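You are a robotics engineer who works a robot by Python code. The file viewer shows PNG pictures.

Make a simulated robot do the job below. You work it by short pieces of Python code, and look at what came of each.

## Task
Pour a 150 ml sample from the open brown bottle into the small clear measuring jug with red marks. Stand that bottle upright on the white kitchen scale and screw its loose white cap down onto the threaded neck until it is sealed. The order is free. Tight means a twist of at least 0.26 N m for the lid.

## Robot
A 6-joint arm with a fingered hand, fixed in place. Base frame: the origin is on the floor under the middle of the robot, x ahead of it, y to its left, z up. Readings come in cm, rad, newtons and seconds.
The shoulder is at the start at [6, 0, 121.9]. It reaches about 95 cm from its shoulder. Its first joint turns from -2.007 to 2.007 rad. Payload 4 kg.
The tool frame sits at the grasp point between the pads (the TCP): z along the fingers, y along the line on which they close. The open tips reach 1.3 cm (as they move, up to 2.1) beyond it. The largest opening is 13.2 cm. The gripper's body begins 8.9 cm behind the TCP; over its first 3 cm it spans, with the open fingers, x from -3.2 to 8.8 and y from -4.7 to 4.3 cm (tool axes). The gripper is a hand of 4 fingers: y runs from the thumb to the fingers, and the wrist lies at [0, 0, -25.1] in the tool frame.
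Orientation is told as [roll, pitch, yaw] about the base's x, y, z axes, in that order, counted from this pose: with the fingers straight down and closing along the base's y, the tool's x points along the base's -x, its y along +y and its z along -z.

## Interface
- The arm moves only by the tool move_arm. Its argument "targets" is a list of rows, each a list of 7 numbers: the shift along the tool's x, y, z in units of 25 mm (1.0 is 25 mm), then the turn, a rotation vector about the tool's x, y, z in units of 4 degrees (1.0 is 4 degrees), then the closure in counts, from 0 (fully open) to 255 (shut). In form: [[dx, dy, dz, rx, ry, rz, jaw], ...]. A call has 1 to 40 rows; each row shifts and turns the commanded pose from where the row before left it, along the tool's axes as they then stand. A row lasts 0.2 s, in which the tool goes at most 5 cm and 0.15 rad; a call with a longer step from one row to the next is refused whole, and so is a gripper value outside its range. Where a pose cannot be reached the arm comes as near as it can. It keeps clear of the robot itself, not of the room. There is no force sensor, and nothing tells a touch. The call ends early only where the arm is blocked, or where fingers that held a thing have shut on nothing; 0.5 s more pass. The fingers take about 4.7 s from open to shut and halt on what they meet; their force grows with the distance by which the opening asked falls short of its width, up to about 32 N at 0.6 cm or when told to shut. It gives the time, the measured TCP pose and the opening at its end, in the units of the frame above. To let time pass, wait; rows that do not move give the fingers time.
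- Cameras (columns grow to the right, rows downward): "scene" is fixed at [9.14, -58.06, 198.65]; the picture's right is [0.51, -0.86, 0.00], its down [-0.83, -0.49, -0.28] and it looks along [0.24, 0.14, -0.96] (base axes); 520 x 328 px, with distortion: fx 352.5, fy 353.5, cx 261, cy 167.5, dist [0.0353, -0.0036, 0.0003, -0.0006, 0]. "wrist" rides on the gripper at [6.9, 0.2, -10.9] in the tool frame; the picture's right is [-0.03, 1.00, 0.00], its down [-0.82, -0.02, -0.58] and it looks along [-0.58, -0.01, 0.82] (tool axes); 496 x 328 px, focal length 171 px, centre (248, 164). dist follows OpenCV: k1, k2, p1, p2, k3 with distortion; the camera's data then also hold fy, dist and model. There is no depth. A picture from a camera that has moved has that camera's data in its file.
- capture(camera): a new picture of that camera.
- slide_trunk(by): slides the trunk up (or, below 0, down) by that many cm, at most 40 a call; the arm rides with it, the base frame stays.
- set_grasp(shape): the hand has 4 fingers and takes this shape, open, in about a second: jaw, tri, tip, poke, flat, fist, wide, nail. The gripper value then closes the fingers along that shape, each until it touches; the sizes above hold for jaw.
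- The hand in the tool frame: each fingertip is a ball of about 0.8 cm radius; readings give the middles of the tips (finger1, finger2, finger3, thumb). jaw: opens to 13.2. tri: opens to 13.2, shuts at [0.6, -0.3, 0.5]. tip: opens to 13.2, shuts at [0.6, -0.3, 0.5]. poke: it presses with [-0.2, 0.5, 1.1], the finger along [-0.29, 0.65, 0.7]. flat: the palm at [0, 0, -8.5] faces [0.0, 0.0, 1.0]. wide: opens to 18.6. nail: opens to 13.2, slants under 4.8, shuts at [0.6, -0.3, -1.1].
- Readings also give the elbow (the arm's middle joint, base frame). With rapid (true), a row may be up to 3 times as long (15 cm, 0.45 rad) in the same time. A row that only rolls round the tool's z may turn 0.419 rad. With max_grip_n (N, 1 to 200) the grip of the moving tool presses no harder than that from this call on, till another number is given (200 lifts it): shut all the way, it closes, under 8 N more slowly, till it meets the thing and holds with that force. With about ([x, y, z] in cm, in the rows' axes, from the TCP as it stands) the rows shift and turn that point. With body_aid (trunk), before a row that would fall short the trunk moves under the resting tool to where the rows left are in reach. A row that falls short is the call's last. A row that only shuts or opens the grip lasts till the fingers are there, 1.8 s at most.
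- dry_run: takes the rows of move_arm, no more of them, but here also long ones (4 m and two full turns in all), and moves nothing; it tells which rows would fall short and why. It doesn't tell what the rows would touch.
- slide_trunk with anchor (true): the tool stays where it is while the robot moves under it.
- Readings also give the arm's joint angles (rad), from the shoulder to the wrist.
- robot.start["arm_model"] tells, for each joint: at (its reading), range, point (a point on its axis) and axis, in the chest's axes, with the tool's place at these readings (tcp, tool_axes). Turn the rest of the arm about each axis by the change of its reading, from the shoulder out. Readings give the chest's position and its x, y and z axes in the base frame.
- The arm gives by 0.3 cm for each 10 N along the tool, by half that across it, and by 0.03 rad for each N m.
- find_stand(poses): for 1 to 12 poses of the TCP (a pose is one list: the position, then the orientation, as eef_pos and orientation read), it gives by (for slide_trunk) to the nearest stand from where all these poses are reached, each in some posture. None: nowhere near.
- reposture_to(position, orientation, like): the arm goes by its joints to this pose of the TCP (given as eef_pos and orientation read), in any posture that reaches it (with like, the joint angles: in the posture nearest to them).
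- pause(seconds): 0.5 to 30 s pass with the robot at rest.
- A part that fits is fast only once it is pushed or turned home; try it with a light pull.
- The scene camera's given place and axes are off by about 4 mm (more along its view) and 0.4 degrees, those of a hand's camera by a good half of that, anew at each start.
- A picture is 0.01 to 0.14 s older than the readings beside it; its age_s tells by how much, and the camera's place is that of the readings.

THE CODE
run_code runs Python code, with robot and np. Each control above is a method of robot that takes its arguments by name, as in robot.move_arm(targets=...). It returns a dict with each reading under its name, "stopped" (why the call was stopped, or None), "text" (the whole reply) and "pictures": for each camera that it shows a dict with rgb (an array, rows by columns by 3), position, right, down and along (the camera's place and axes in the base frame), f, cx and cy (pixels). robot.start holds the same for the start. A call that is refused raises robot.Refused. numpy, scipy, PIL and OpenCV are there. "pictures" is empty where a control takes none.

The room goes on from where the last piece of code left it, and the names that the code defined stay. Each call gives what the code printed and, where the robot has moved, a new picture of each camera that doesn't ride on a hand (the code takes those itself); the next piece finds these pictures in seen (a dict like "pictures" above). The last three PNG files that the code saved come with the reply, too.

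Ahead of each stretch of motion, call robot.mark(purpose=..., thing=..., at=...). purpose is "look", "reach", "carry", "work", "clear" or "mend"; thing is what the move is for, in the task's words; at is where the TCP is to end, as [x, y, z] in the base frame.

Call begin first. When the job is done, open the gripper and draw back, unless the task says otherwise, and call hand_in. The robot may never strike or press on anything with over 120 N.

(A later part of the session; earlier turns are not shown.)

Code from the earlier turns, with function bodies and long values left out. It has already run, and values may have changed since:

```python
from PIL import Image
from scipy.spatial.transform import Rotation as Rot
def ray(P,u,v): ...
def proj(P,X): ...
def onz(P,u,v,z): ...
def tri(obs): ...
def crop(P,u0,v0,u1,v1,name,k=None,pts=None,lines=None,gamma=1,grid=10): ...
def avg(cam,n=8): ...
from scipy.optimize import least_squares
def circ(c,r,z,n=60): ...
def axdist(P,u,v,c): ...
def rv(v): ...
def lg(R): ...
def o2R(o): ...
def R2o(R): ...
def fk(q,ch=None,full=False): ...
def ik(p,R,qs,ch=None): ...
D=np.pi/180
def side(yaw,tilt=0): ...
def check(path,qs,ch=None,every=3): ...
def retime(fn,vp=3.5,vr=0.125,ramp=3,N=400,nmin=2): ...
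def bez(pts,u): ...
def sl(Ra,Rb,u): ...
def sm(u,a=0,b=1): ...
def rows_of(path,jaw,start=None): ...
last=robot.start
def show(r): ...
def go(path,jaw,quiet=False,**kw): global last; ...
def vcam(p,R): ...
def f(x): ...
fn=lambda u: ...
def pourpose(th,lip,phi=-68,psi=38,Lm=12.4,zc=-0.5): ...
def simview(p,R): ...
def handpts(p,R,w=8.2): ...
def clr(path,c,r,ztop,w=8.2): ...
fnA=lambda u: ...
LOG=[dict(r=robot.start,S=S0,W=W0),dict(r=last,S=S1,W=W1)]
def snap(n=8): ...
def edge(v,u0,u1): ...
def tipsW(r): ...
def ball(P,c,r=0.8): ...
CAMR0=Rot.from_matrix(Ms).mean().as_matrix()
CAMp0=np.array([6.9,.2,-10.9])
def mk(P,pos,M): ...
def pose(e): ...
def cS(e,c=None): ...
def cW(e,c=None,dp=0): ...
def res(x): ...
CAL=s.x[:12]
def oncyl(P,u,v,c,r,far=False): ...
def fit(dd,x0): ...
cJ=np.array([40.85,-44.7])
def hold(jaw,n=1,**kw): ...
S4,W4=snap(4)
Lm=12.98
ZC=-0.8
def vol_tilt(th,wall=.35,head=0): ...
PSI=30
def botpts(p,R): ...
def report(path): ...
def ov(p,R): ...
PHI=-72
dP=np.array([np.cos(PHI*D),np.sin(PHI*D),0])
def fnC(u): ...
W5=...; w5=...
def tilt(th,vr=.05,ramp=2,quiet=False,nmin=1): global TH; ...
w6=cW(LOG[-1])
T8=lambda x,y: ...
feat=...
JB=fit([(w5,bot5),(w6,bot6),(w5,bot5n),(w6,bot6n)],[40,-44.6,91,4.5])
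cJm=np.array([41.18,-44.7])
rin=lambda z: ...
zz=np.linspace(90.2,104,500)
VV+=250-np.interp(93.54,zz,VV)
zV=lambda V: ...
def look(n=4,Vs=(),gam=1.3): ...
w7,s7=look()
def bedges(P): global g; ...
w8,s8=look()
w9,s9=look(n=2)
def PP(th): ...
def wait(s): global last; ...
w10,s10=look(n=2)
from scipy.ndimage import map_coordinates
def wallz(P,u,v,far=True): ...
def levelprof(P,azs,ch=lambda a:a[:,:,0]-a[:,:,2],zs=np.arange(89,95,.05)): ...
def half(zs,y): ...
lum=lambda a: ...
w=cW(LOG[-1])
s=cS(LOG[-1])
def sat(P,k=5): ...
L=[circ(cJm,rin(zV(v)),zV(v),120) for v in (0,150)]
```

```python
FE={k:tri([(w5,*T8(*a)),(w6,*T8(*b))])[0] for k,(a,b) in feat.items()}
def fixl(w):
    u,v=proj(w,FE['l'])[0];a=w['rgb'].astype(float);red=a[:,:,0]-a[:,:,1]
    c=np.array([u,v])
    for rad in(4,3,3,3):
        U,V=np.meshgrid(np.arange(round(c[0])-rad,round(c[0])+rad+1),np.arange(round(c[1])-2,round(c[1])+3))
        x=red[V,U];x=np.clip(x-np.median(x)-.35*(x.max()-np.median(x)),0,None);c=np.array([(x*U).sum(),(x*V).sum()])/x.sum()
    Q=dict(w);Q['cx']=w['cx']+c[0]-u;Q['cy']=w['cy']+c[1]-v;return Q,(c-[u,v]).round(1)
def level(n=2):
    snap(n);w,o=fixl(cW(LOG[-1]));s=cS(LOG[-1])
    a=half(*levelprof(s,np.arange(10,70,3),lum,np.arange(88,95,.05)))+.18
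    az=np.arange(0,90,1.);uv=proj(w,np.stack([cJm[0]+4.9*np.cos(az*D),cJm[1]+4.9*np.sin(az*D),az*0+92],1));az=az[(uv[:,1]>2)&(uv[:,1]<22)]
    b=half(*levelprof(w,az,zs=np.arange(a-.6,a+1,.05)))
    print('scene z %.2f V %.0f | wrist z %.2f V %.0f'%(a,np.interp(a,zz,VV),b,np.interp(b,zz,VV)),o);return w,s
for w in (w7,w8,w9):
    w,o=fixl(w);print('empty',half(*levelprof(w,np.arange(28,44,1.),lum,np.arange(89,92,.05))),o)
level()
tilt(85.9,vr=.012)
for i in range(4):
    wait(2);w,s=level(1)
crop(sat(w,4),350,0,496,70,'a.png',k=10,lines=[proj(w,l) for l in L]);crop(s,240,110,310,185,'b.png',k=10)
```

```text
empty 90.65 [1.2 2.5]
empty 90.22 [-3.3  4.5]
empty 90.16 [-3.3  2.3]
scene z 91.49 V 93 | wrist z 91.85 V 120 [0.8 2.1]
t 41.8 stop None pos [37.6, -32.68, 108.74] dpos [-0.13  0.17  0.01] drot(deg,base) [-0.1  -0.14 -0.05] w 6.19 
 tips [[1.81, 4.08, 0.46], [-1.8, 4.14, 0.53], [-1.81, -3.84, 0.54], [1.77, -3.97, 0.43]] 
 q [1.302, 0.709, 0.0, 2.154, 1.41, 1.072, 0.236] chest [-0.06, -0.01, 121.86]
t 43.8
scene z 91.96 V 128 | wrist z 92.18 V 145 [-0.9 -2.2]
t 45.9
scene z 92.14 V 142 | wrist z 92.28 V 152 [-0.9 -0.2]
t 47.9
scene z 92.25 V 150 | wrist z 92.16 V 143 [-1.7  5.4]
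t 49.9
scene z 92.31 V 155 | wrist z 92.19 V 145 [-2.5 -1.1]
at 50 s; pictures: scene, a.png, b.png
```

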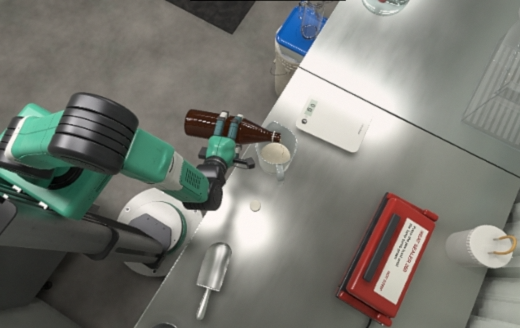

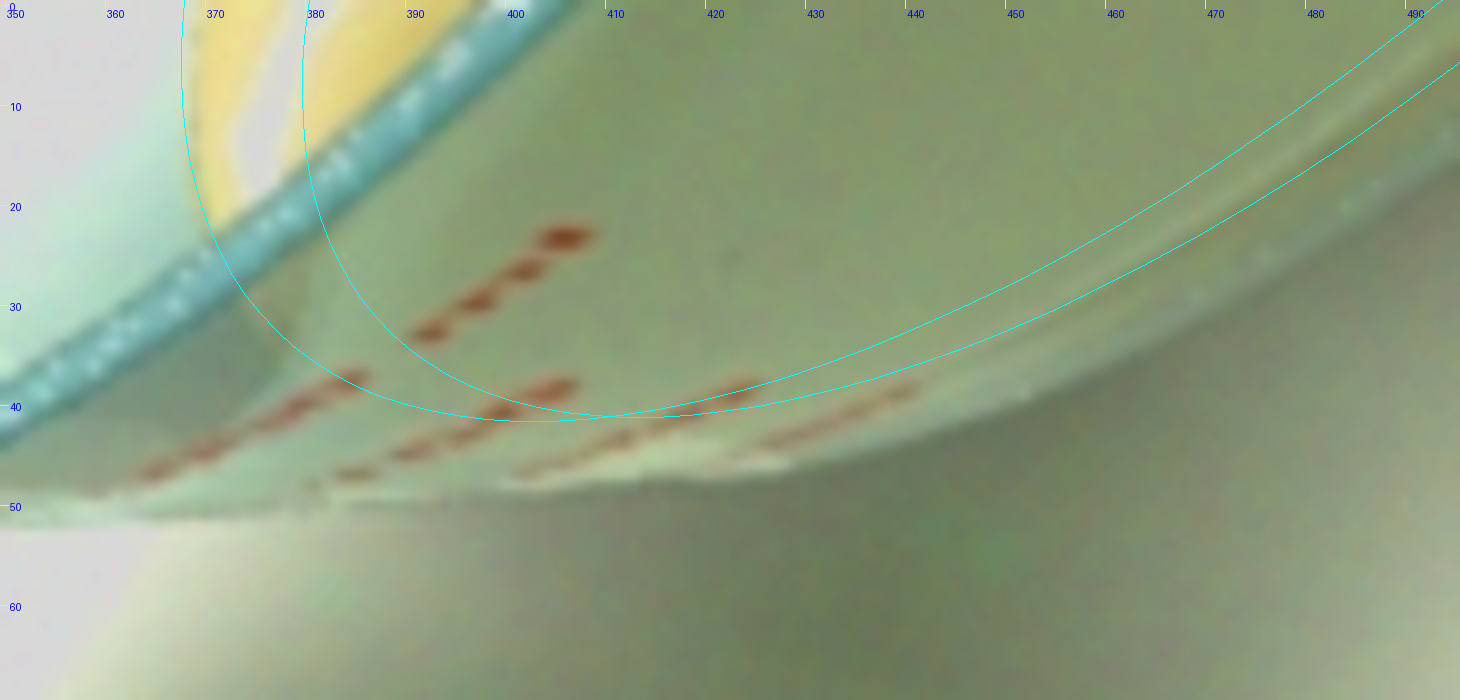

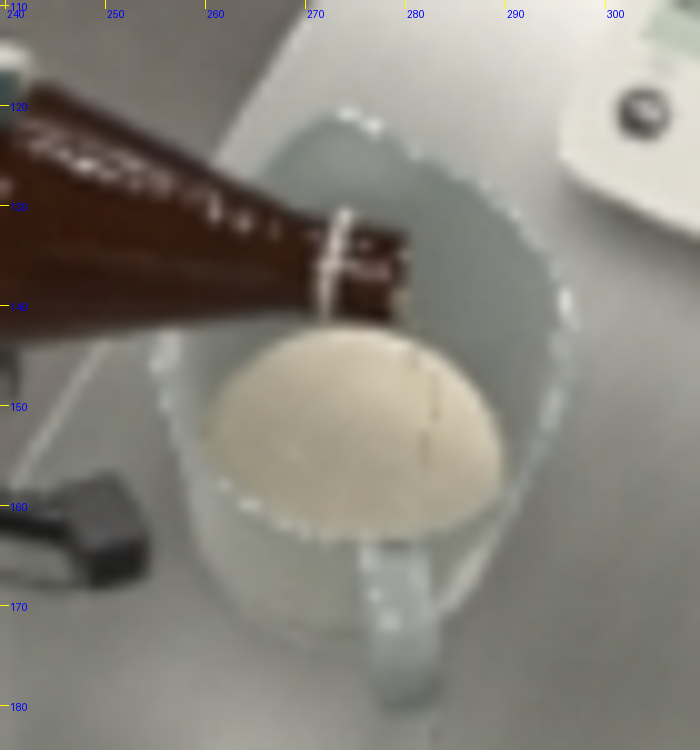

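```python
snap(12);eN=LOG[-1]
def meanpose(es):
    ps=[pose(e) for e in es];return np.mean([p for p,R in ps],0),Rot.from_matrix([R for p,R in ps]).mean().as_matrix()
def camat(P,p,R): return mk(P,p+R@(CAMp0+CAL[6:9]),R@CAMR0@rv(CAL[9:12]))
print([(i,e['r']['time']) for i,e in enumerate(LOG)])
pN,RN=meanpose(LOG[-5:]);wN=camat(eN['W'],pN,RN);print('tilt',np.arccos(RN[2,0])/D,[round(np.arccos(pose(e)[1][2,0])/D,2) for e in LOG[7:]])
s=cS(eN);print('scene',half(*levelprof(s,np.arange(10,70,3),lum,np.arange(88,95,.05)))+.18)
def stretch(P,box,k=3):
    Q=sat(P,k);u0,v0,u1,v1=box;a=Q['rgb'];lo,hi=np.percentile(a[v0:v1,u0:u1],[1,99.5]);Q['rgb']=np.clip((a-lo)/(hi-lo)*255,0,255);return Q
ims=[]
for P in (LOG[9]['W'],LOG[11]['W'],wN):
    ims.append(np.array(crop(stretch(P,(430,0,496,45),2.5),350,0,496,60,'t.jpg',k=8)))
Image.fromarray(np.vstack(ims)).save('a.png')
ims=[np.array(crop(stretch(P,(250,135,300,180),2.5),250,135,300,180,'t.jpg',k=14)) for P in (s7,s)]
Image.fromarray(np.hstack(ims)).save('b.png')
```

```text
[(0, 0.0), (1, 5.2), (2, 8.0), (3, 10.2), (4, 12.7), (5, 18.1), (6, 20.1), (7, 22.0), (8, 24.0), (9, 27.0), (10, 33.5), (11, 33.5), (12, 33.5), (13, 43.8), (14, 45.9), (15, 47.9), (16, 49.9), (17, 49.9)]
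tilt 85.70868985045817 [np.float64(80.32), np.float64(82.08), np.float64(83.61), np.float64(84.48), np.float64(84.48), np.float64(84.48), np.float64(85.67), np.float64(85.67), np.float64(85.73), np.float64(85.73), np.float64(85.73)]
scene 92.36000000000001
at 54 s; pictures: a.png, b.png
```

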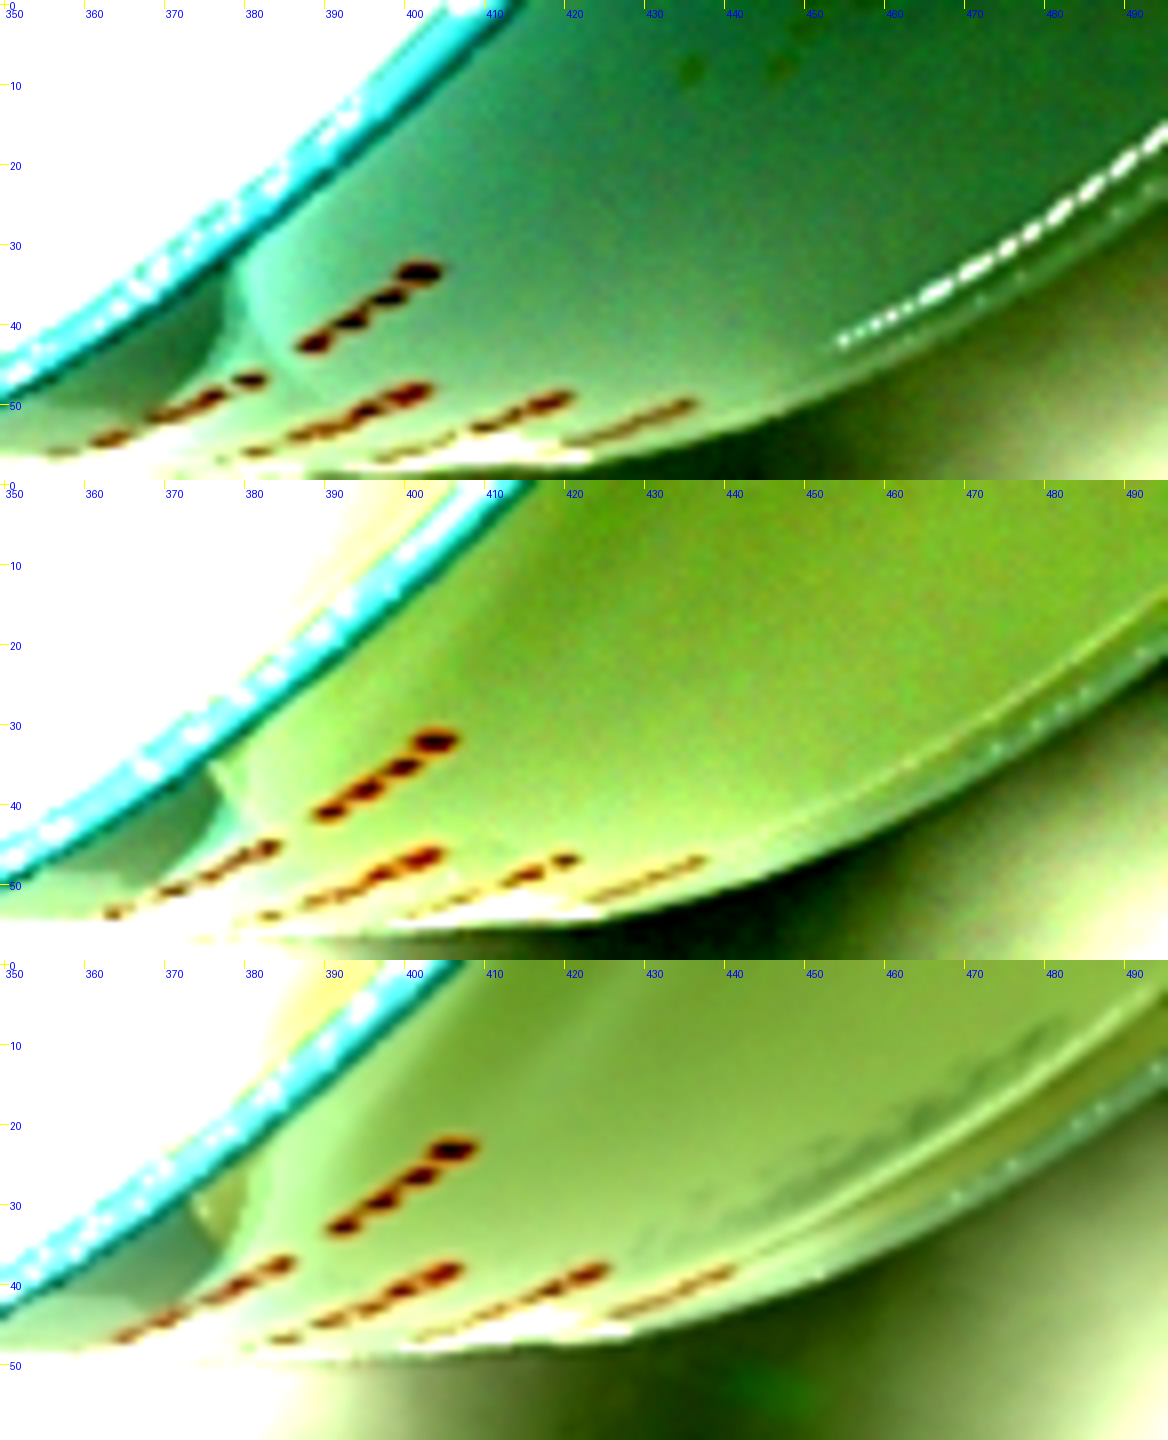

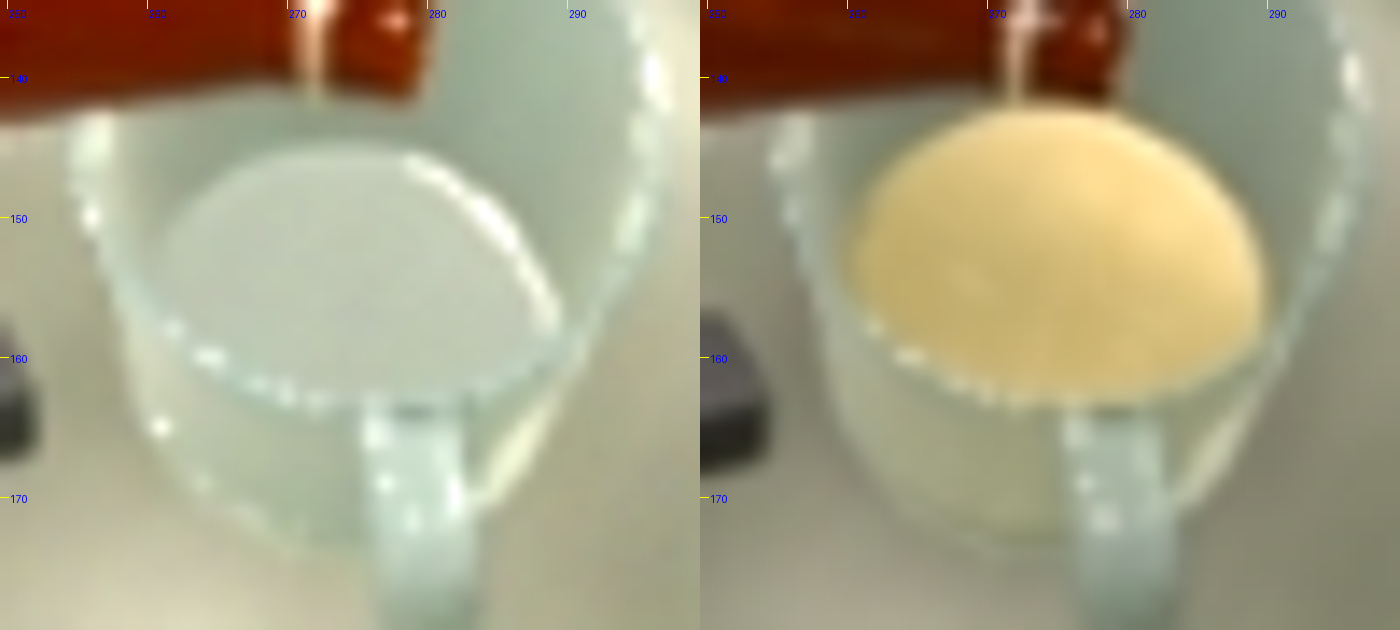

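```python
def redc(w,c):
    a=w['rgb'].astype(float);red=a[:,:,0]-a[:,:,1];c=np.array(c,float)
    for rad in(2,2):
        U,V=np.meshgrid(np.arange(round(c[0])-rad,round(c[0])+rad+1),np.arange(round(c[1])-2,round(c[1])+3))
        x=red[V,U];x=np.clip(x-x.min()-.4*(x.max()-x.min()),0,None);c=np.array([(x*U).sum(),(x*V).sum()])/x.sum()
    return c
def outer(w,us,v0,v1):
    a=w['rgb'].astype(float);ch=a[:,:,1]+a[:,:,2]-1.3*a[:,:,0];o=[]
    for u,va in zip(us,np.linspace(v0,v1,len(us))):
        va=int(va);gr=-np.diff(ch[va-5:va+6,u]);i=gr.argmax();s_=slice(max(i-1,0),i+2);o.append((u,va-5+.5+(gr[s_]@np.arange(10)[s_])/gr[s_].sum()))
    return o
def fitcam(w,obs,edge_pts,rimpts):
    def mkc(x): Q=dict(w);Q['position']=w['position']+x;return Q
    def f(x):
        Q=mkc(x);o=[]
        for k,c in obs.items(): o+=list((proj(Q,FE[k])[0]-c)/.5)
        o+=[(np.linalg.norm(onz(Q,u,v,JB[2])[:2]-JB[:2])-JB[3])/.05 for u,v in edge_pts]
        return np.r_[o,x/.2]
    s=least_squares(f,np.zeros(3));print('cam shift',s.x.round(2),s.fun.round(1));return mkc(s.x)
w9f=fitcam(w9,{'l':(401.8,33.5),'750 0':(400,48.7),'500 0':(418,49.6),'250 0':(434,50.3)},outer(w9,[450,465,480,492],49,27),None)
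w11f=fitcam(cW(LOG[11]),{'l':(403.7,32),'750 0':(401.8,46.4),'500 0':(419.7,47),'250 0':(436,47.3)},outer(LOG[11]['W'],[450,465,480,492],47,24),None)
wNf=fitcam(wN,{'l':(405.8,23),'750 0':(404.3,38.3),'500 0':(422.7,38.5),'250 0':(439,38.6)},outer(wN,[450,465,480,492],40,19),None)
import matplotlib;matplotlib.use('Agg');import matplotlib.pyplot as plt
fig,ax=plt.subplots(2,2,figsize=(14,9))
for nm,w in(('empty',w9f),('t37',w11f),('now',wNf)):
    az=np.arange(0,360,1.);uv=proj(w,np.stack([cJm[0]+4.9*np.cos(az*D),cJm[1]+4.9*np.sin(az*D),az*0+92],1))
    for j,m in enumerate([(uv[:,0]>465)&(uv[:,0]<485)&(uv[:,1]>3),(uv[:,0]<390)&(uv[:,1]>2)&(uv[:,1]<14)]):
        zs=np.arange(88,95,.05)
        for i,ch in enumerate((lum,lambda a:a[:,:,0]-a[:,:,2])):
            ax[i,j].plot(*levelprof(w,az[m],ch,zs),label=nm);ax[i,j].grid(True);ax[i,j].legend()
plt.savefig('a.png',dpi=90)
```

```text
cam shift [-0.06 -0.08  0.04] [ 1.6 -1.  -1.  -0.3 -1.  -0.7 -1.7 -0.1  1.2 -6.4  0.8  0.4 -0.3 -0.4
  0.2]
cam shift [ 0.09 -0.02  0.03] [ 1.8 -1.  -1.   0.6 -0.6 -0.3 -1.5  0.3  0.4 -0.  -0.7 -0.7  0.4 -0.1
  0.2]
cam shift [ 0.09 -0.14  0.01] [ 1.9 -0.9 -1.3  0.7 -0.7  0.1 -0.5  0.7  0.6  0.4 -0.  -0.4  0.5 -0.7
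  0.1]
Traceback (most recent call last):
  File "code30", line 24, in <module>
    import matplotlib;matplotlib.use('Agg');import matplotlib.pyplot as plt
    ^^^^^^^^^^^^^^^^^
ModuleNotFoundError: No module named 'matplotlib'
at 54 s; pictures: none, as the robot has not moved
```

```python
zs=np.arange(89,94.2,.15);cols=[]
for j in (0,1):
  for nm,w in(('empty',w9f),('t37',w11f),('now',wNf)):
    az=np.arange(0,360,1.);uv=proj(w,np.stack([cJm[0]+4.9*np.cos(az*D),cJm[1]+4.9*np.sin(az*D),az*0+92],1))
    m=[(uv[:,0]>465)&(uv[:,0]<485)&(uv[:,1]>3),(uv[:,0]<390)&(uv[:,1]>2)&(uv[:,1]<14)][j]
    for ch in (lum,lambda a:a[:,:,0]-a[:,:,2]): cols.append(levelprof(w,az[m],ch,zs)[1])
print('z | near: empty lum,rb ; t37 ; now | far: empty ; t37 ; now')
for z,r in zip(zs,np.array(cols).T): print('%.2f'%z,' '.join('%6.1f'%x for x in r))
```

```text
z | near: empty lum,rb ; t37 ; now | far: empty ; t37 ; now
89.00  149.3    2.0  142.2    2.4  149.9    2.5  242.2   -1.7  222.1   22.4  184.0   -3.7
89.15  150.4    1.9  145.7    2.2  152.7    2.2  247.5   -1.0  225.7   23.1  187.3   -1.4
89.30  150.8    1.9  148.2    2.1  154.7    2.1  250.2   -0.4  228.0   23.3  192.4    1.3
89.45  150.8    1.9  150.1    2.0  156.0    2.0  251.3    0.0  230.4   22.9  199.1    4.6
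89.60  150.1    1.9  151.4    2.0  156.7    2.1  251.7    0.3  232.5   22.3  207.0    8.0
89.75  148.7    1.9  152.2    2.1  156.7    2.3  252.4    0.2  234.3   21.6  214.0   11.1
89.90  146.9    2.0  151.6    2.4  156.0    2.7  252.7    0.2  236.2   20.8  218.7   13.7
90.05  145.0    2.0  150.0    2.9  154.8    3.2  252.4   -0.1  238.3   19.4  223.2   15.7
90.20  143.3    1.9  148.5    3.3  153.5    3.8  251.4   -0.9  241.0   16.6  227.0   16.9
90.35  143.0    1.8  147.2    3.8  152.8    4.5  249.7   -2.1  244.5   12.6  231.5   16.9
90.50  144.3    1.7  146.5    4.4  152.6    5.2  242.5   -3.3  248.1    8.4  237.9   15.3
90.65  148.3    1.5  146.0    4.8  152.6    5.8  234.4   -4.1  251.1    5.3  245.2   11.7
90.80  155.9    1.4  146.0    5.2  152.8    6.4  233.1   -4.4  252.2    4.0  250.5    7.2
90.95  166.4    1.2  146.4    5.4  152.9    6.8  236.3   -4.4  251.1    5.5  253.3    3.4
91.10  177.0    1.0  147.9    5.7  152.8    7.1  239.5   -4.4  247.3    9.3  254.3    1.6
91.25  183.6    0.9  150.9    5.7  152.5    7.3  242.0   -4.2  240.8   13.5  254.1    2.0
91.40  180.9    0.8  154.8    5.7  152.1    7.3  244.3   -3.9  232.2   13.8  253.0    4.0
91.55  170.9    0.6  158.0    5.7  151.3    7.2  246.3   -3.2  226.3    9.1  251.3    6.8
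91.70  159.1    0.5  158.8    5.7  150.3    7.1  248.0   -2.4  234.5    2.9  249.7    9.9
91.85  150.6    0.3  157.7    5.6  149.6    7.0  249.5   -1.8  242.0   -1.6  248.1   12.8
92.00  146.4    0.1  156.0    5.4  150.2    6.8  250.7   -1.2  245.5   -2.9  246.2   15.7
92.15  145.5    0.1  154.4    5.5  153.2    6.6  251.6   -0.6  247.2   -2.2  244.0   17.9
92.30  146.1    0.2  153.5    5.6  158.5    6.3  252.4   -0.4  248.4   -1.3  241.7   17.7
92.45  146.8    0.2  153.1    5.8  164.9    6.0  253.1   -0.3  249.6   -0.8  240.4   13.7
92.60  147.1    0.1  153.0    5.8  170.4    5.6  253.5   -0.1  250.4   -0.4  243.4    7.1
92.75  147.2    0.1  153.0    5.8  173.5    5.4  253.6    0.2  251.0   -0.2  251.4    1.8
92.90  147.3   -0.1  153.0    5.9  172.8    5.1  253.8    0.5  251.7   -0.1  253.5   -0.2
93.05  147.3   -0.3  153.0    6.0  169.5    5.0  254.0    0.8  252.3    0.2  254.0   -0.6
93.20  147.4   -0.3  153.1    6.2  165.0    4.9  254.0    0.9  252.7    0.3  254.4   -0.5
93.35  147.5   -0.1  153.3    6.3  160.8    4.8  254.1    0.9  252.8    0.4  254.5   -0.2
93.50  147.5    0.1  153.4    6.3  157.6    4.8  254.1    0.9  252.8    0.6  254.6   -0.1
93.65  147.4    0.2  153.5    6.3  155.5    4.8  254.1    1.2  252.8    0.7  254.8   -0.1
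93.80  147.4    0.1  153.6    6.2  154.4    4.8  254.1    1.3  252.9    0.7  254.7   -0.1
93.95  147.5   -0.0  153.5    6.1  154.1    4.8  254.2    1.3  253.0    0.8  254.7   -0.0
94.10  147.7   -0.0  153.6    6.1  154.4    4.9  254.3    1.2  252.9    0.7  254.7    0.0
at 54 s; pictures: none, as the robot has not moved
```

```python
def prof(P,show_=True):
    w=dict(wNf);w['rgb']=P['rgb'];cols=[]
    az=np.arange(0,360,1.);uv=proj(w,np.stack([cJm[0]+4.9*np.cos(az*D),cJm[1]+4.9*np.sin(az*D),az*0+92],1))
    for m in [(uv[:,0]>465)&(uv[:,0]<485)&(uv[:,1]>3),(uv[:,0]<390)&(uv[:,1]>2)&(uv[:,1]<14)]:
        for ch in (lum,lambda a:a[:,:,0]-a[:,:,2]): cols.append(levelprof(w,az[m],ch,zs)[1])
    return cols
cols=[];ims=[];ims2=[]
for dt in (0,8):
    if dt: wait(dt)
    S,W=snap(6);s=cS(LOG[-1]);print('scene',half(*levelprof(s,np.arange(10,70,3),lum,np.arange(88,95,.05)))+.45)
    cols+=prof(W)
    ims.append(np.array(crop(stretch(W,(430,0,496,45),2.5),350,0,496,60,'t.jpg',k=8)));ims2.append(np.array(crop(S,250,125,300,180,'t.jpg',k=12)))
for z,r in zip(zs,np.array(cols).T):
    if z>90.5: print('%.2f'%z,' '.join('%6.1f'%x for x in r))
Image.fromarray(np.vstack(ims)).save('a.png');Image.fromarray(np.hstack(ims2)).save('b.png')
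```

```text
scene 92.67
t 65.2
scene 92.7
90.50  144.8    5.0  225.7   17.6  142.4    4.8  221.0   18.4
90.65  144.9    5.6  233.2   15.4  142.6    5.3  227.0   17.6
90.80  145.1    6.2  240.5   11.9  142.8    5.8  233.2   15.4
90.95  145.1    6.7  246.2    8.0  142.9    6.3  239.5   11.8
91.10  145.1    7.0  249.8    5.1  142.9    6.6  245.4    8.0
91.25  145.0    7.1  250.3    4.2  142.7    6.8  248.8    5.4
91.40  144.6    7.1  248.9    5.5  142.3    6.9  248.7    5.0
91.55  143.9    7.0  246.2    8.0  141.6    7.0  247.1    6.5
91.70  143.0    6.8  243.5   11.1  140.8    6.8  244.3    9.1
91.85  142.2    6.6  241.0   14.2  140.0    6.7  241.1   12.2
92.00  142.3    6.4  238.0   17.2  140.1    6.5  237.7   15.3
92.15  144.4    6.2  234.8   19.5  142.3    6.2  233.9   18.1
92.30  149.4    6.0  231.7   19.4  147.7    6.0  229.3   19.4
92.45  155.8    5.7  229.5   15.9  154.6    5.8  223.9   17.6
92.60  161.6    5.4  232.8    9.3  160.4    5.5  224.1   11.7
92.75  165.0    5.2  243.3    2.8  163.4    5.3  238.9    4.6
92.90  164.7    5.1  247.1   -0.4  162.5    5.3  244.8   -0.0
93.05  161.6    5.0  248.1   -1.0  159.4    5.3  246.0   -1.3
93.20  157.3    4.9  248.9   -0.9  156.0    5.4  246.9   -1.1
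93.35  153.7    5.0  249.7   -0.6  153.8    5.5  247.8   -0.7
93.50  151.2    5.1  250.3   -0.2  152.8    5.7  248.6   -0.3
93.65  149.9    5.2  250.7    0.1  152.3    5.8  249.3   -0.1
93.80  149.4    5.2  251.0    0.2  152.1    5.8  249.7    0.1
93.95  150.0    5.4  251.1    0.2  151.9    5.9  249.9    0.4
94.10  151.2    5.5  251.1    0.4  151.7    5.9  249.9    0.5
at 65 s; pictures: scene, a.png, b.png
```

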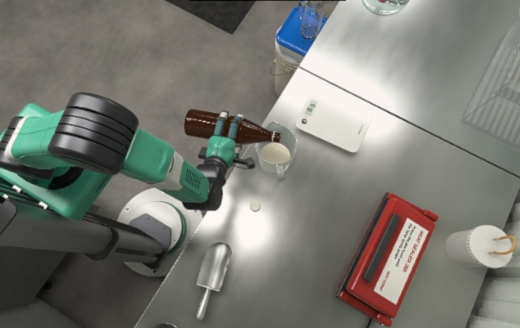

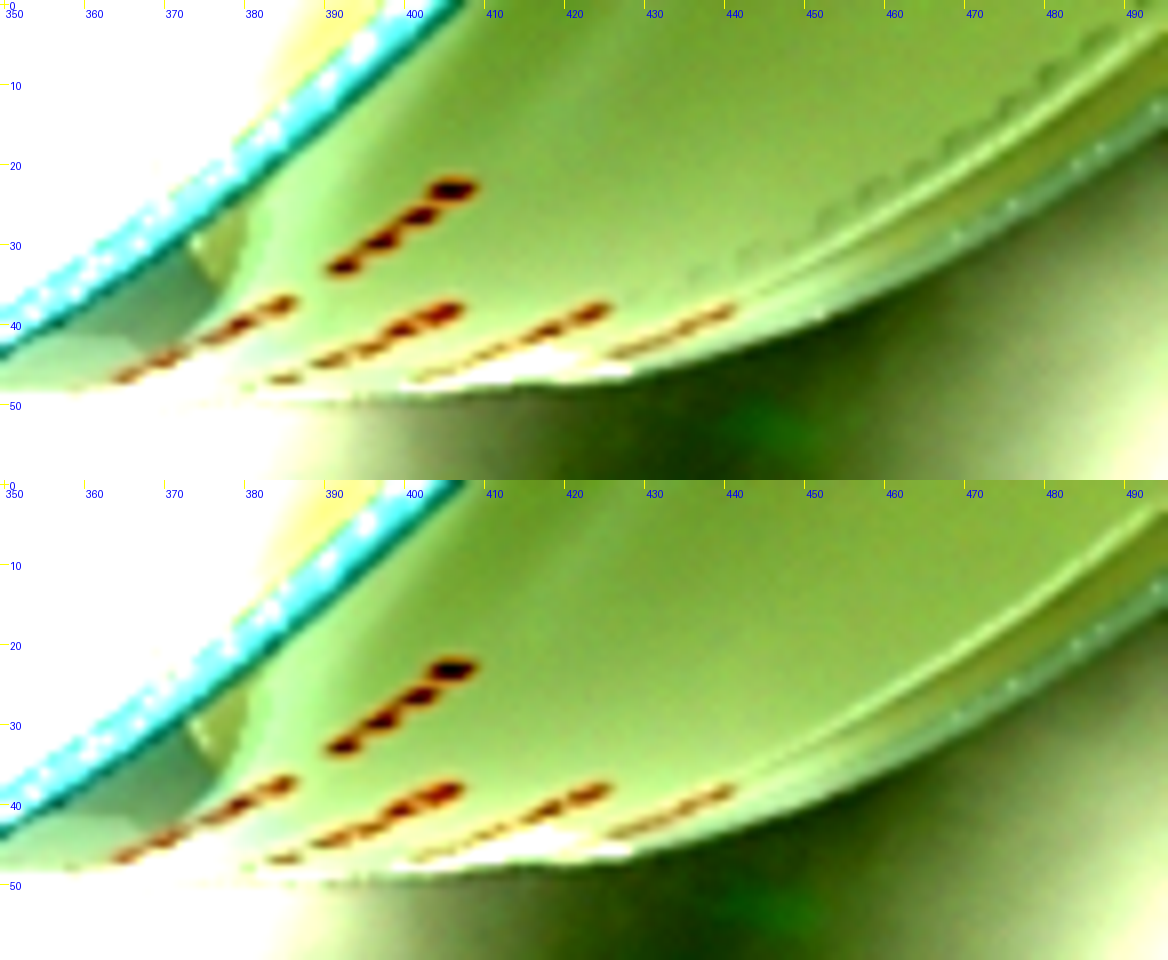

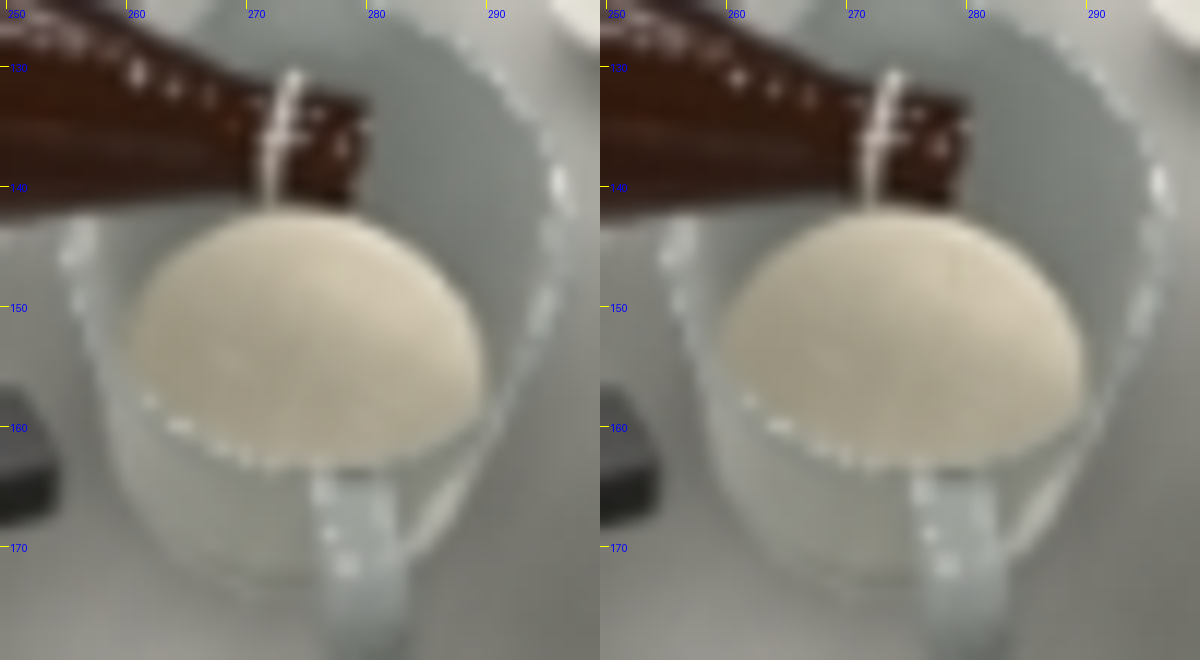

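```python
def slev(n=2):
    S=avg('scene',n);return half(*levelprof(cS({'S':S}),np.arange(10,70,3),lum,np.arange(88,95,.05)))+.45
def slev2(S): return half(*levelprof(cS({'S':S}),np.arange(-20,10,2),lambda a:a[:,:,0]-a[:,:,2]+.5*a.mean(2),np.arange(89,96,.05)))
base2=slev2(LOG[-1]['S']);print('base',base2,[slev2(e['S']) for e in LOG[10:]])
tilt(86.3,vr=.012);print('tilt',np.arccos(o2R(last['orientation'])[2,0])/D)
done=False
for i in range(8):
    wait(1);S=avg('scene',2);d=slev2(S)-base2;print('rise %.2f'%d)
    if d>=0.30: done=True;break
if done:
    tilt(52,vr=.06)
    S,W=snap(10);crop(W,310,0,496,125,'a.png',gamma=1.5,k=8)
```

```text
base 91.91 [90.57, 90.9, 90.96, 91.32, 91.54, 91.63, 91.79, 91.84, 91.86, 91.91]
t 69.4 stop None pos [37.72, -32.89, 108.84] dpos [-0.   -0.06  0.06] drot(deg,base) [-0.19  0.13  0.05] w 6.2 
 tips [[1.81, 4.08, 0.46], [-1.8, 4.14, 0.53], [-1.81, -3.84, 0.54], [1.77, -3.97, 0.43]] 
 q [1.3, 0.703, 0.0, 2.15, 1.401, 1.07, 0.253] chest [-0.08, 0.0, 121.86]
tilt 86.16118277262349
t 70.4
rise 0.07
t 71.4
rise 0.06
t 72.4
rise 0.07
t 73.5
rise 0.10
t 74.5
rise 0.12
t 75.5
rise 0.11
t 76.5
rise 0.12
t 77.5
rise 0.13
at 78 s; pictures: scene
```

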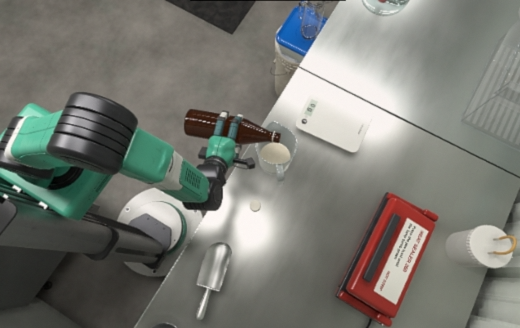

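```python
def wlevel(e,guess=None,verbose=False):
    w=cW(e);obs={}
    w1_,o=fixl(w)
    a=wNf['rgb'].astype(np.float32);b=w['rgb'].astype(np.float32)
    ra=a[:,:,0]-a[:,:,1]-.3*a.mean(2);rb=b[:,:,0]-b[:,:,1]-.3*b.mean(2)
    for k,c in {'l':(405.8,23),'750 0':(404.3,38.3),'500 0':(422.7,38.5),'250 0':(439,38.6)}.items():
        U,V=np.meshgrid(np.arange(-8,6.1),np.arange(-3,4.1));T=map_coordinates(ra,[V+c[1],U+c[0]],order=3);T-=T.mean()
        best=max(((np.corrcoef(T.ravel(),map_coordinates(rb,[V+c[1]+dv,U+c[0]+du],order=1).ravel())[0,1],du,dv) for du in np.arange(-3,3.1,.2) for dv in np.arange(-4,4.1,.2)))
        obs[k]=(c[0]+best[1],c[1]+best[2])
    dv=obs['250 0'][1]-38.6
    wf=fitcam(w,obs,outer(w,[450,465,480,492],40+dv,19+dv),None)
    az=np.arange(0,360,1.);uv=proj(wf,np.stack([cJm[0]+4.9*np.cos(az*D),cJm[1]+4.9*np.sin(az*D),az*0+92],1));z_=np.arange(91.3,94.2,.03)
    _,y=levelprof(wf,az[(uv[:,0]>465)&(uv[:,0]<485)&(uv[:,1]>3)],lum,z_);_,y2=levelprof(wf,az[(uv[:,0]<390)&(uv[:,1]>2)&(uv[:,1]<14)],zs=z_)
    print('near rise %.2f peak %.2f fall %.2f amp %.1f | far %.2f'%(half(z_,-y),z_[y.argmax()],half(z_,y),y.max()-y[0],half(z_,y2)))
eP=LOG[-1];snap(6)
print('scene',slev(4),slev2(LOG[-1]['S'])-base2)
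wlevel(eP);wlevel(LOG[-1])
for e in (LOG[10],eP,LOG[-1]): print(np.arccos(fk(np.array(e['r']['joint angles']))[1][2,0])/D,np.arccos(pose(e)[1][2,0])/D,bedges(e['W']))
```

```text
scene 92.7 0.13000000000000966
cam shift [ 0.09 -0.15  0.03] [ 1.8 -0.8 -1.4  0.7 -0.8  0.1 -0.2  0.6  0.7  0.4 -0.1 -0.4  0.4 -0.8
  0.2]
near rise 92.36 peak 92.77 fall 93.08 amp 21.0 | far 92.65
cam shift [ 0.   -0.01 -0.03] [ 2.3 -1.1 -1.6  1.  -0.4 -0.  -1.   0.9  0.5  0.5 -0.  -0.4  0.  -0.1
 -0.2]
near rise 92.41 peak 92.77 fall 93.09 amp 19.9 | far 92.75
84.47606724979698 84.47911852851706 [(5, np.float64(196.5), np.float64(284.7)), (60, np.float64(192.0), np.float64(291.7)), (100, np.float64(190.4), np.float64(301.1)), (215, np.float64(205.3), np.float64(289.4)), (245, np.float64(213.5), np.float64(283.6))]
85.78505793801654 85.73421236524214 [(5, np.float64(196.0), np.float64(284.7)), (60, np.float64(192.0), np.float64(291.5)), (100, np.float64(190.4), np.float64(300.8)), (215, np.float64(205.1), np.float64(289.2)), (245, np.float64(213.6), np.float64(283.7))]
86.16242476136085 86.21097271468881 [(5, np.float64(196.0), np.float64(284.7)), (60, np.float64(192.0), np.float64(291.5)), (100, np.float64(186.7), np.float64(300.7)), (215, np.float64(205.2), np.float64(289.3)), (245, np.float64(213.6), np.float64(283.7))]
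at 78 s; pictures: none, as the robot has not moved
```

```python
robot.mark(purpose='work',thing='end the pour from the brown bottle',at=[float(x) for x in PP(52)[0]])
tilt(52,vr=.07)
S,W=snap(10);eB=LOG[-1];crop(W,310,0,496,125,'a.png',gamma=1.5,k=8)
crop(stretch(W,(380,60,480,110),2),355,65,435,115,'b.png',k=16)
Image.fromarray(np.hstack([np.array(crop(dict(P,rgb=np.clip((P['rgb']-8)*3,0,255)),170,0,320,260,'t.jpg',k=4)) for P in (W5,W)])).save('c.png')
```

```text
t 80.1 stop None pos [36.53, -28.97, 104.23] dpos [0.05 0.03 0.01] drot(deg,base) [ 0.2  -0.02 -0.11] w 6.2 
 tips [[1.81, 4.08, 0.46], [-1.8, 4.14, 0.53], [-1.81, -3.84, 0.54], [1.77, -3.97, 0.43]] 
 q [1.316, 0.867, 0.0, 2.492, 1.936, 1.236, -0.953] chest [-0.06, 0.0, 121.86]
at 80 s; pictures: scene, a.png, b.png, c.png
```

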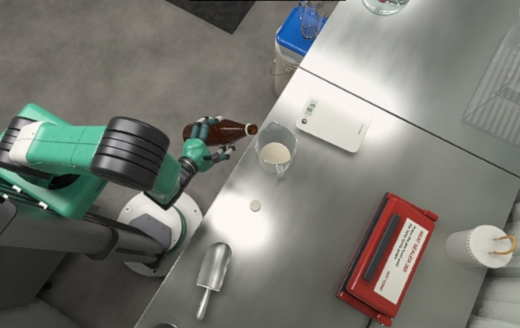

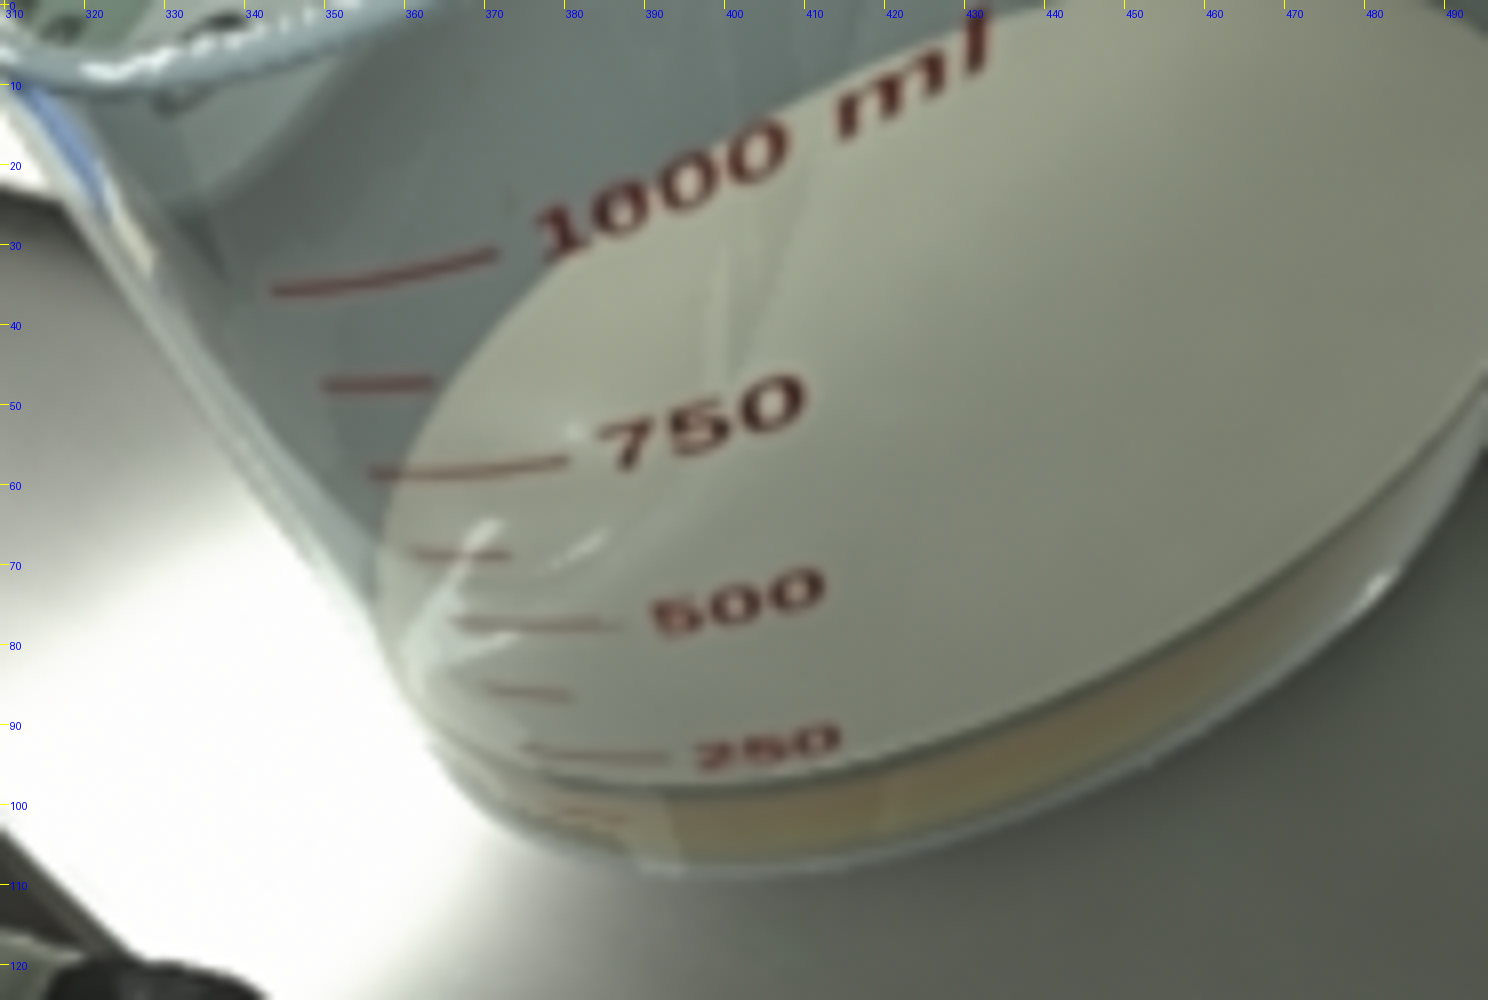

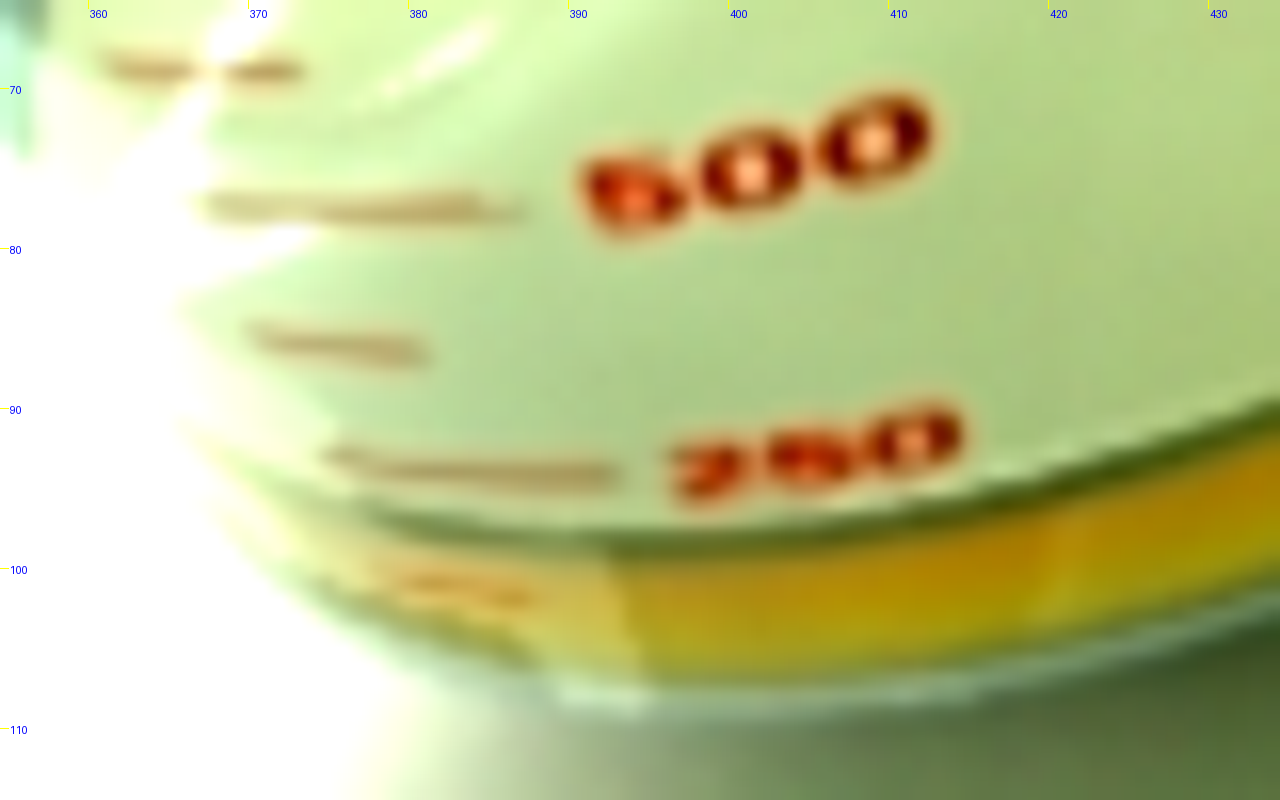

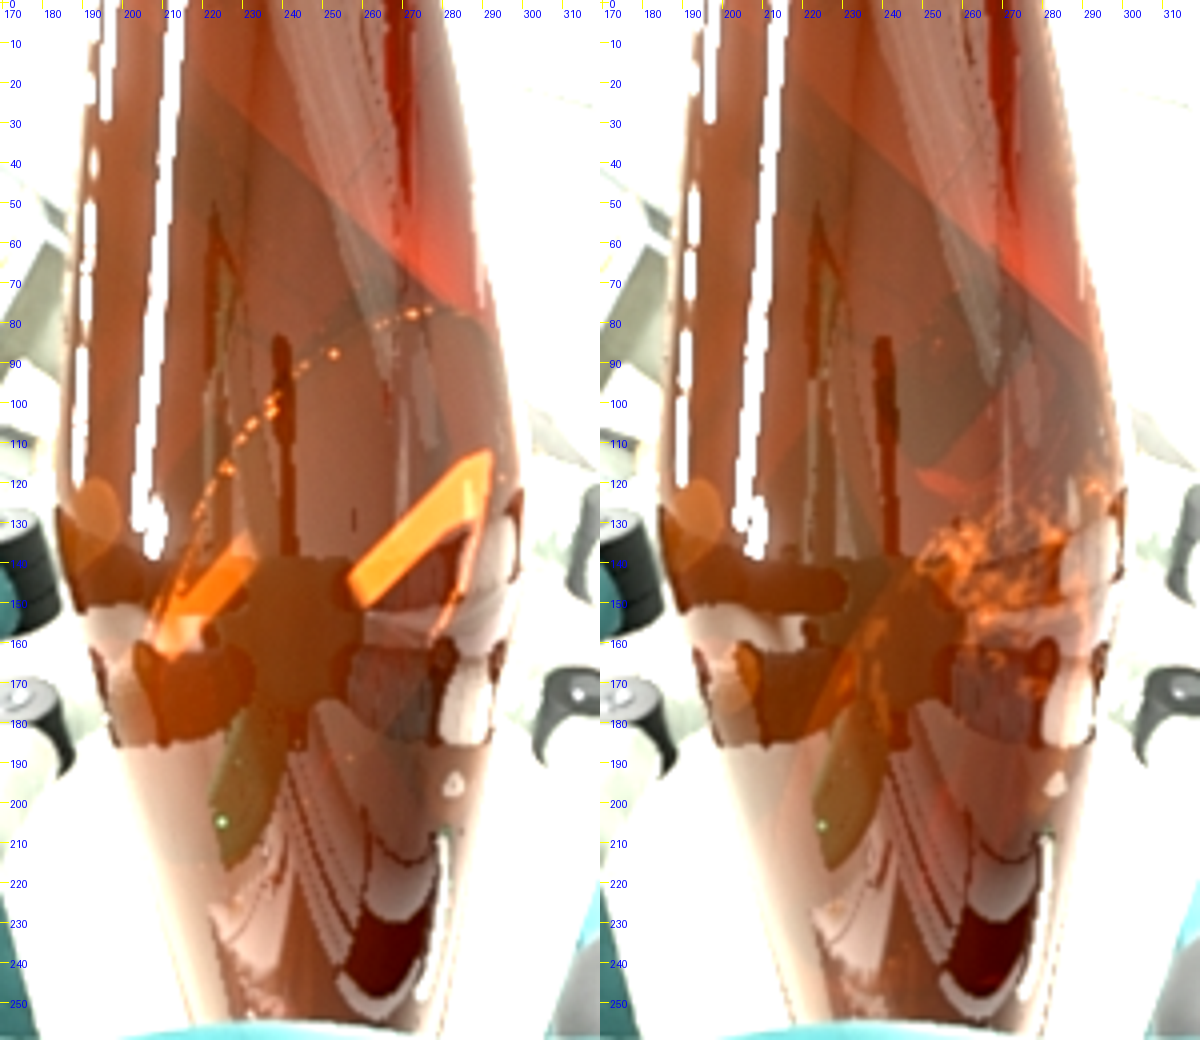

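```python
wB=cW(eB)
obsB={'l':T8(977,44),'1000 last0':T8(759,152),'1000 first0':T8(622,210),'750 0':T8(774,404),'500 0':(409.1,73.2),'500 5':(394.1,76.8),'250 0':(411.6,92),'250 5':(405.2,93.2)}
botB=[T8(*x) for x in[(520,833),(600,864),(720,877),(860,865),(1000,826),(1150,762),(1290,672),(1395,578),(1480,445)]]
wBf=fitcam(wB,obsB,botB,None)
def radial_edges(P,z,r,azs,ch,sign,span=4):
    im=ch(P['rgb'].astype(float));out=[]
    for a in azs:
        f=lambda a,rr:proj(P,[cJm[0]+rr*np.cos(a*D),cJm[1]+rr*np.sin(a*D),z])[0]
        c=f(a,r);t=f(a+1,r)-f(a-1,r);t/=np.linalg.norm(t);n=np.array([t[1],-t[0]]);n*=np.sign(n@(f(a,r+.1)-c))
        if not(4<c[1]<320 and c[0]<491): continue
        s_=np.arange(-span,span+.01,.1);y=np.mean([map_coordinates(im,[c[1]+s_*n[1]+k*t[1],c[0]+s_*n[0]+k*t[0]],order=3,mode='nearest') for k in(-1,0,1)],0)
        gr=sign*np.gradient(y);out.append(c+n*s_[gr.argmax()])
    return np.array(out)
E=radial_edges(wBf,92.7,4.95,np.arange(0,360,6),lambda a:a[:,:,0],-1)
def f(x,fix=False):
    c=cJm if fix else x[:2];return [np.linalg.norm(onz(wBf,u,v,x[2])[:2]-c)-x[3] for u,v in E]
s=least_squares(lambda x:f(x,True),[*cJm,92.7,4.95],loss='cauchy',f_scale=.03);print('foam top z,r',s.x[2:].round(3),np.median(np.abs(s.fun)).round(3),s.fun.round(2));zf,rf=s.x[2:]
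azn=np.arange(125,175,5)
for nm,ch,sg,z0 in(('foam top near',lum,-1,92.7),('amber top',lambda a:a[:,:,0]-a[:,:,1],1,92.2),('amber top lumR',lambda a:a[:,:,0],1,92.1),('amber bottom',lambda a:a[:,:,0]-a[:,:,2],-1,90.5)):
    Ez=radial_edges(wBf,z0,rf+(z0-zf)*.066,azn,ch,sg,2.5);o=[]
    for u,v in Ez:
        z=z0
        for i in range(10): z=oncyl(wBf,u,v,cJm,rf+(z-zf)*.066)[2]
        o.append(z)
    print(nm,np.round(o,2),'V %.0f'%np.interp(np.median(o),zz,VV))
rl=[(X[2],np.linalg.norm(X[:2]-cJm)) for X in FE.values()];pf=np.polyfit(*np.array(rl).T,1);print('label r at 93.5',np.polyval(pf,93.5),pf)
for V,uv in((1000,T8(385,279)),(875,T8(380,385)),(750,T8(470,472)),(625,(367,68.8)),(500,(377,77.6)),(375,(375.5,85.9)),(250,(384,93.9)),(125,(383,101.2))):
    z=95
    for i in range(20): z=oncyl(wBf,*uv,cJm,np.polyval(pf,z))[2]
    print(V,round(z,2),round(zV(V),2))
```

```text
cam shift [ 0.02 -0.07  0.04] [-0.8 -0.2  0.4  0.  -0.3  0.4 -0.   0.   0.2  0.2 -0.6 -0.1  0.2  0.1
  1.  -0.1 -0.1  0.2  0.2  0.6 -0.   0.  -0.4 -0.2 -0.6  0.1 -0.3  0.2]
foam top z,r [92.494  5.007] 0.014 [ 0.01  0.01  0.    0.02  0.01  0.01 -0.   -0.01 -0.   -0.02 -0.05 -0.29
 -0.11 -0.02  0.01  0.01  0.01  0.03  0.01  0.01 -0.01  0.02  0.01  0.02
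  0.01 -0.   -0.01  0.   -0.01 -0.01 -0.02 -0.02 -0.03 -0.04 -0.04 -0.24
 -0.07  0.    0.04  0.03]
foam top near [92.47 92.43 92.44 92.46 92.48 92.48 92.5  92.5  92.5  92.51] V 168
amber top [92.   92.03 92.03 92.08 92.02 92.02 92.04 92.08 92.05 92.02] V 133
amber top lumR [92.01 92.01 92.04 92.06 92.08 92.1  92.12 92.12 92.12 92.12] V 138
amber bottom [90.3  90.28 90.28 90.29 90.31 90.29 90.26 90.33 90.33 90.27] V 5
label r at 93.5 5.255994011478394 [ 0.07025384 -1.31273986]
1000 102.04 102.06
875 100.74 100.76
750 99.4 99.42
625 98.0 98.03
500 96.65 96.59
375 95.12 95.09
250 93.61 93.54
125 91.8 91.92
at 80 s; pictures: none, as the robot has not moved
```

```python
S,W=snap(8);eB2=LOG[-1]
def enh(P,k=3.2): return dict(P,rgb=np.clip((P['rgb']-8)*k,0,255))
Image.fromarray(np.hstack([np.array(crop(enh(P),175,50,310,260,'t.jpg',k=5)) for P in (W5,W)])).save('a.png')
def chroma(P,lo=0,hi=45):
    a=P['rgb'].astype(float);c=np.clip((a[:,:,0]-a[:,:,2]-lo)/(hi-lo),0,1)*255;return dict(P,rgb=np.repeat(c[:,:,None],3,2))
Image.fromarray(np.hstack([np.array(crop(chroma(P,5,50),175,50,310,260,'t.jpg',k=5)) for P in (W5,W)])).save('b.png')
Image.fromarray(np.hstack([np.array(crop(x,175,90,310,260,'t.jpg',k=5)) for x in (enh(W4),chroma(W4,10,50))])).save('c.png')
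```

```text
at 81 s; pictures: a.png, b.png, c.png
```

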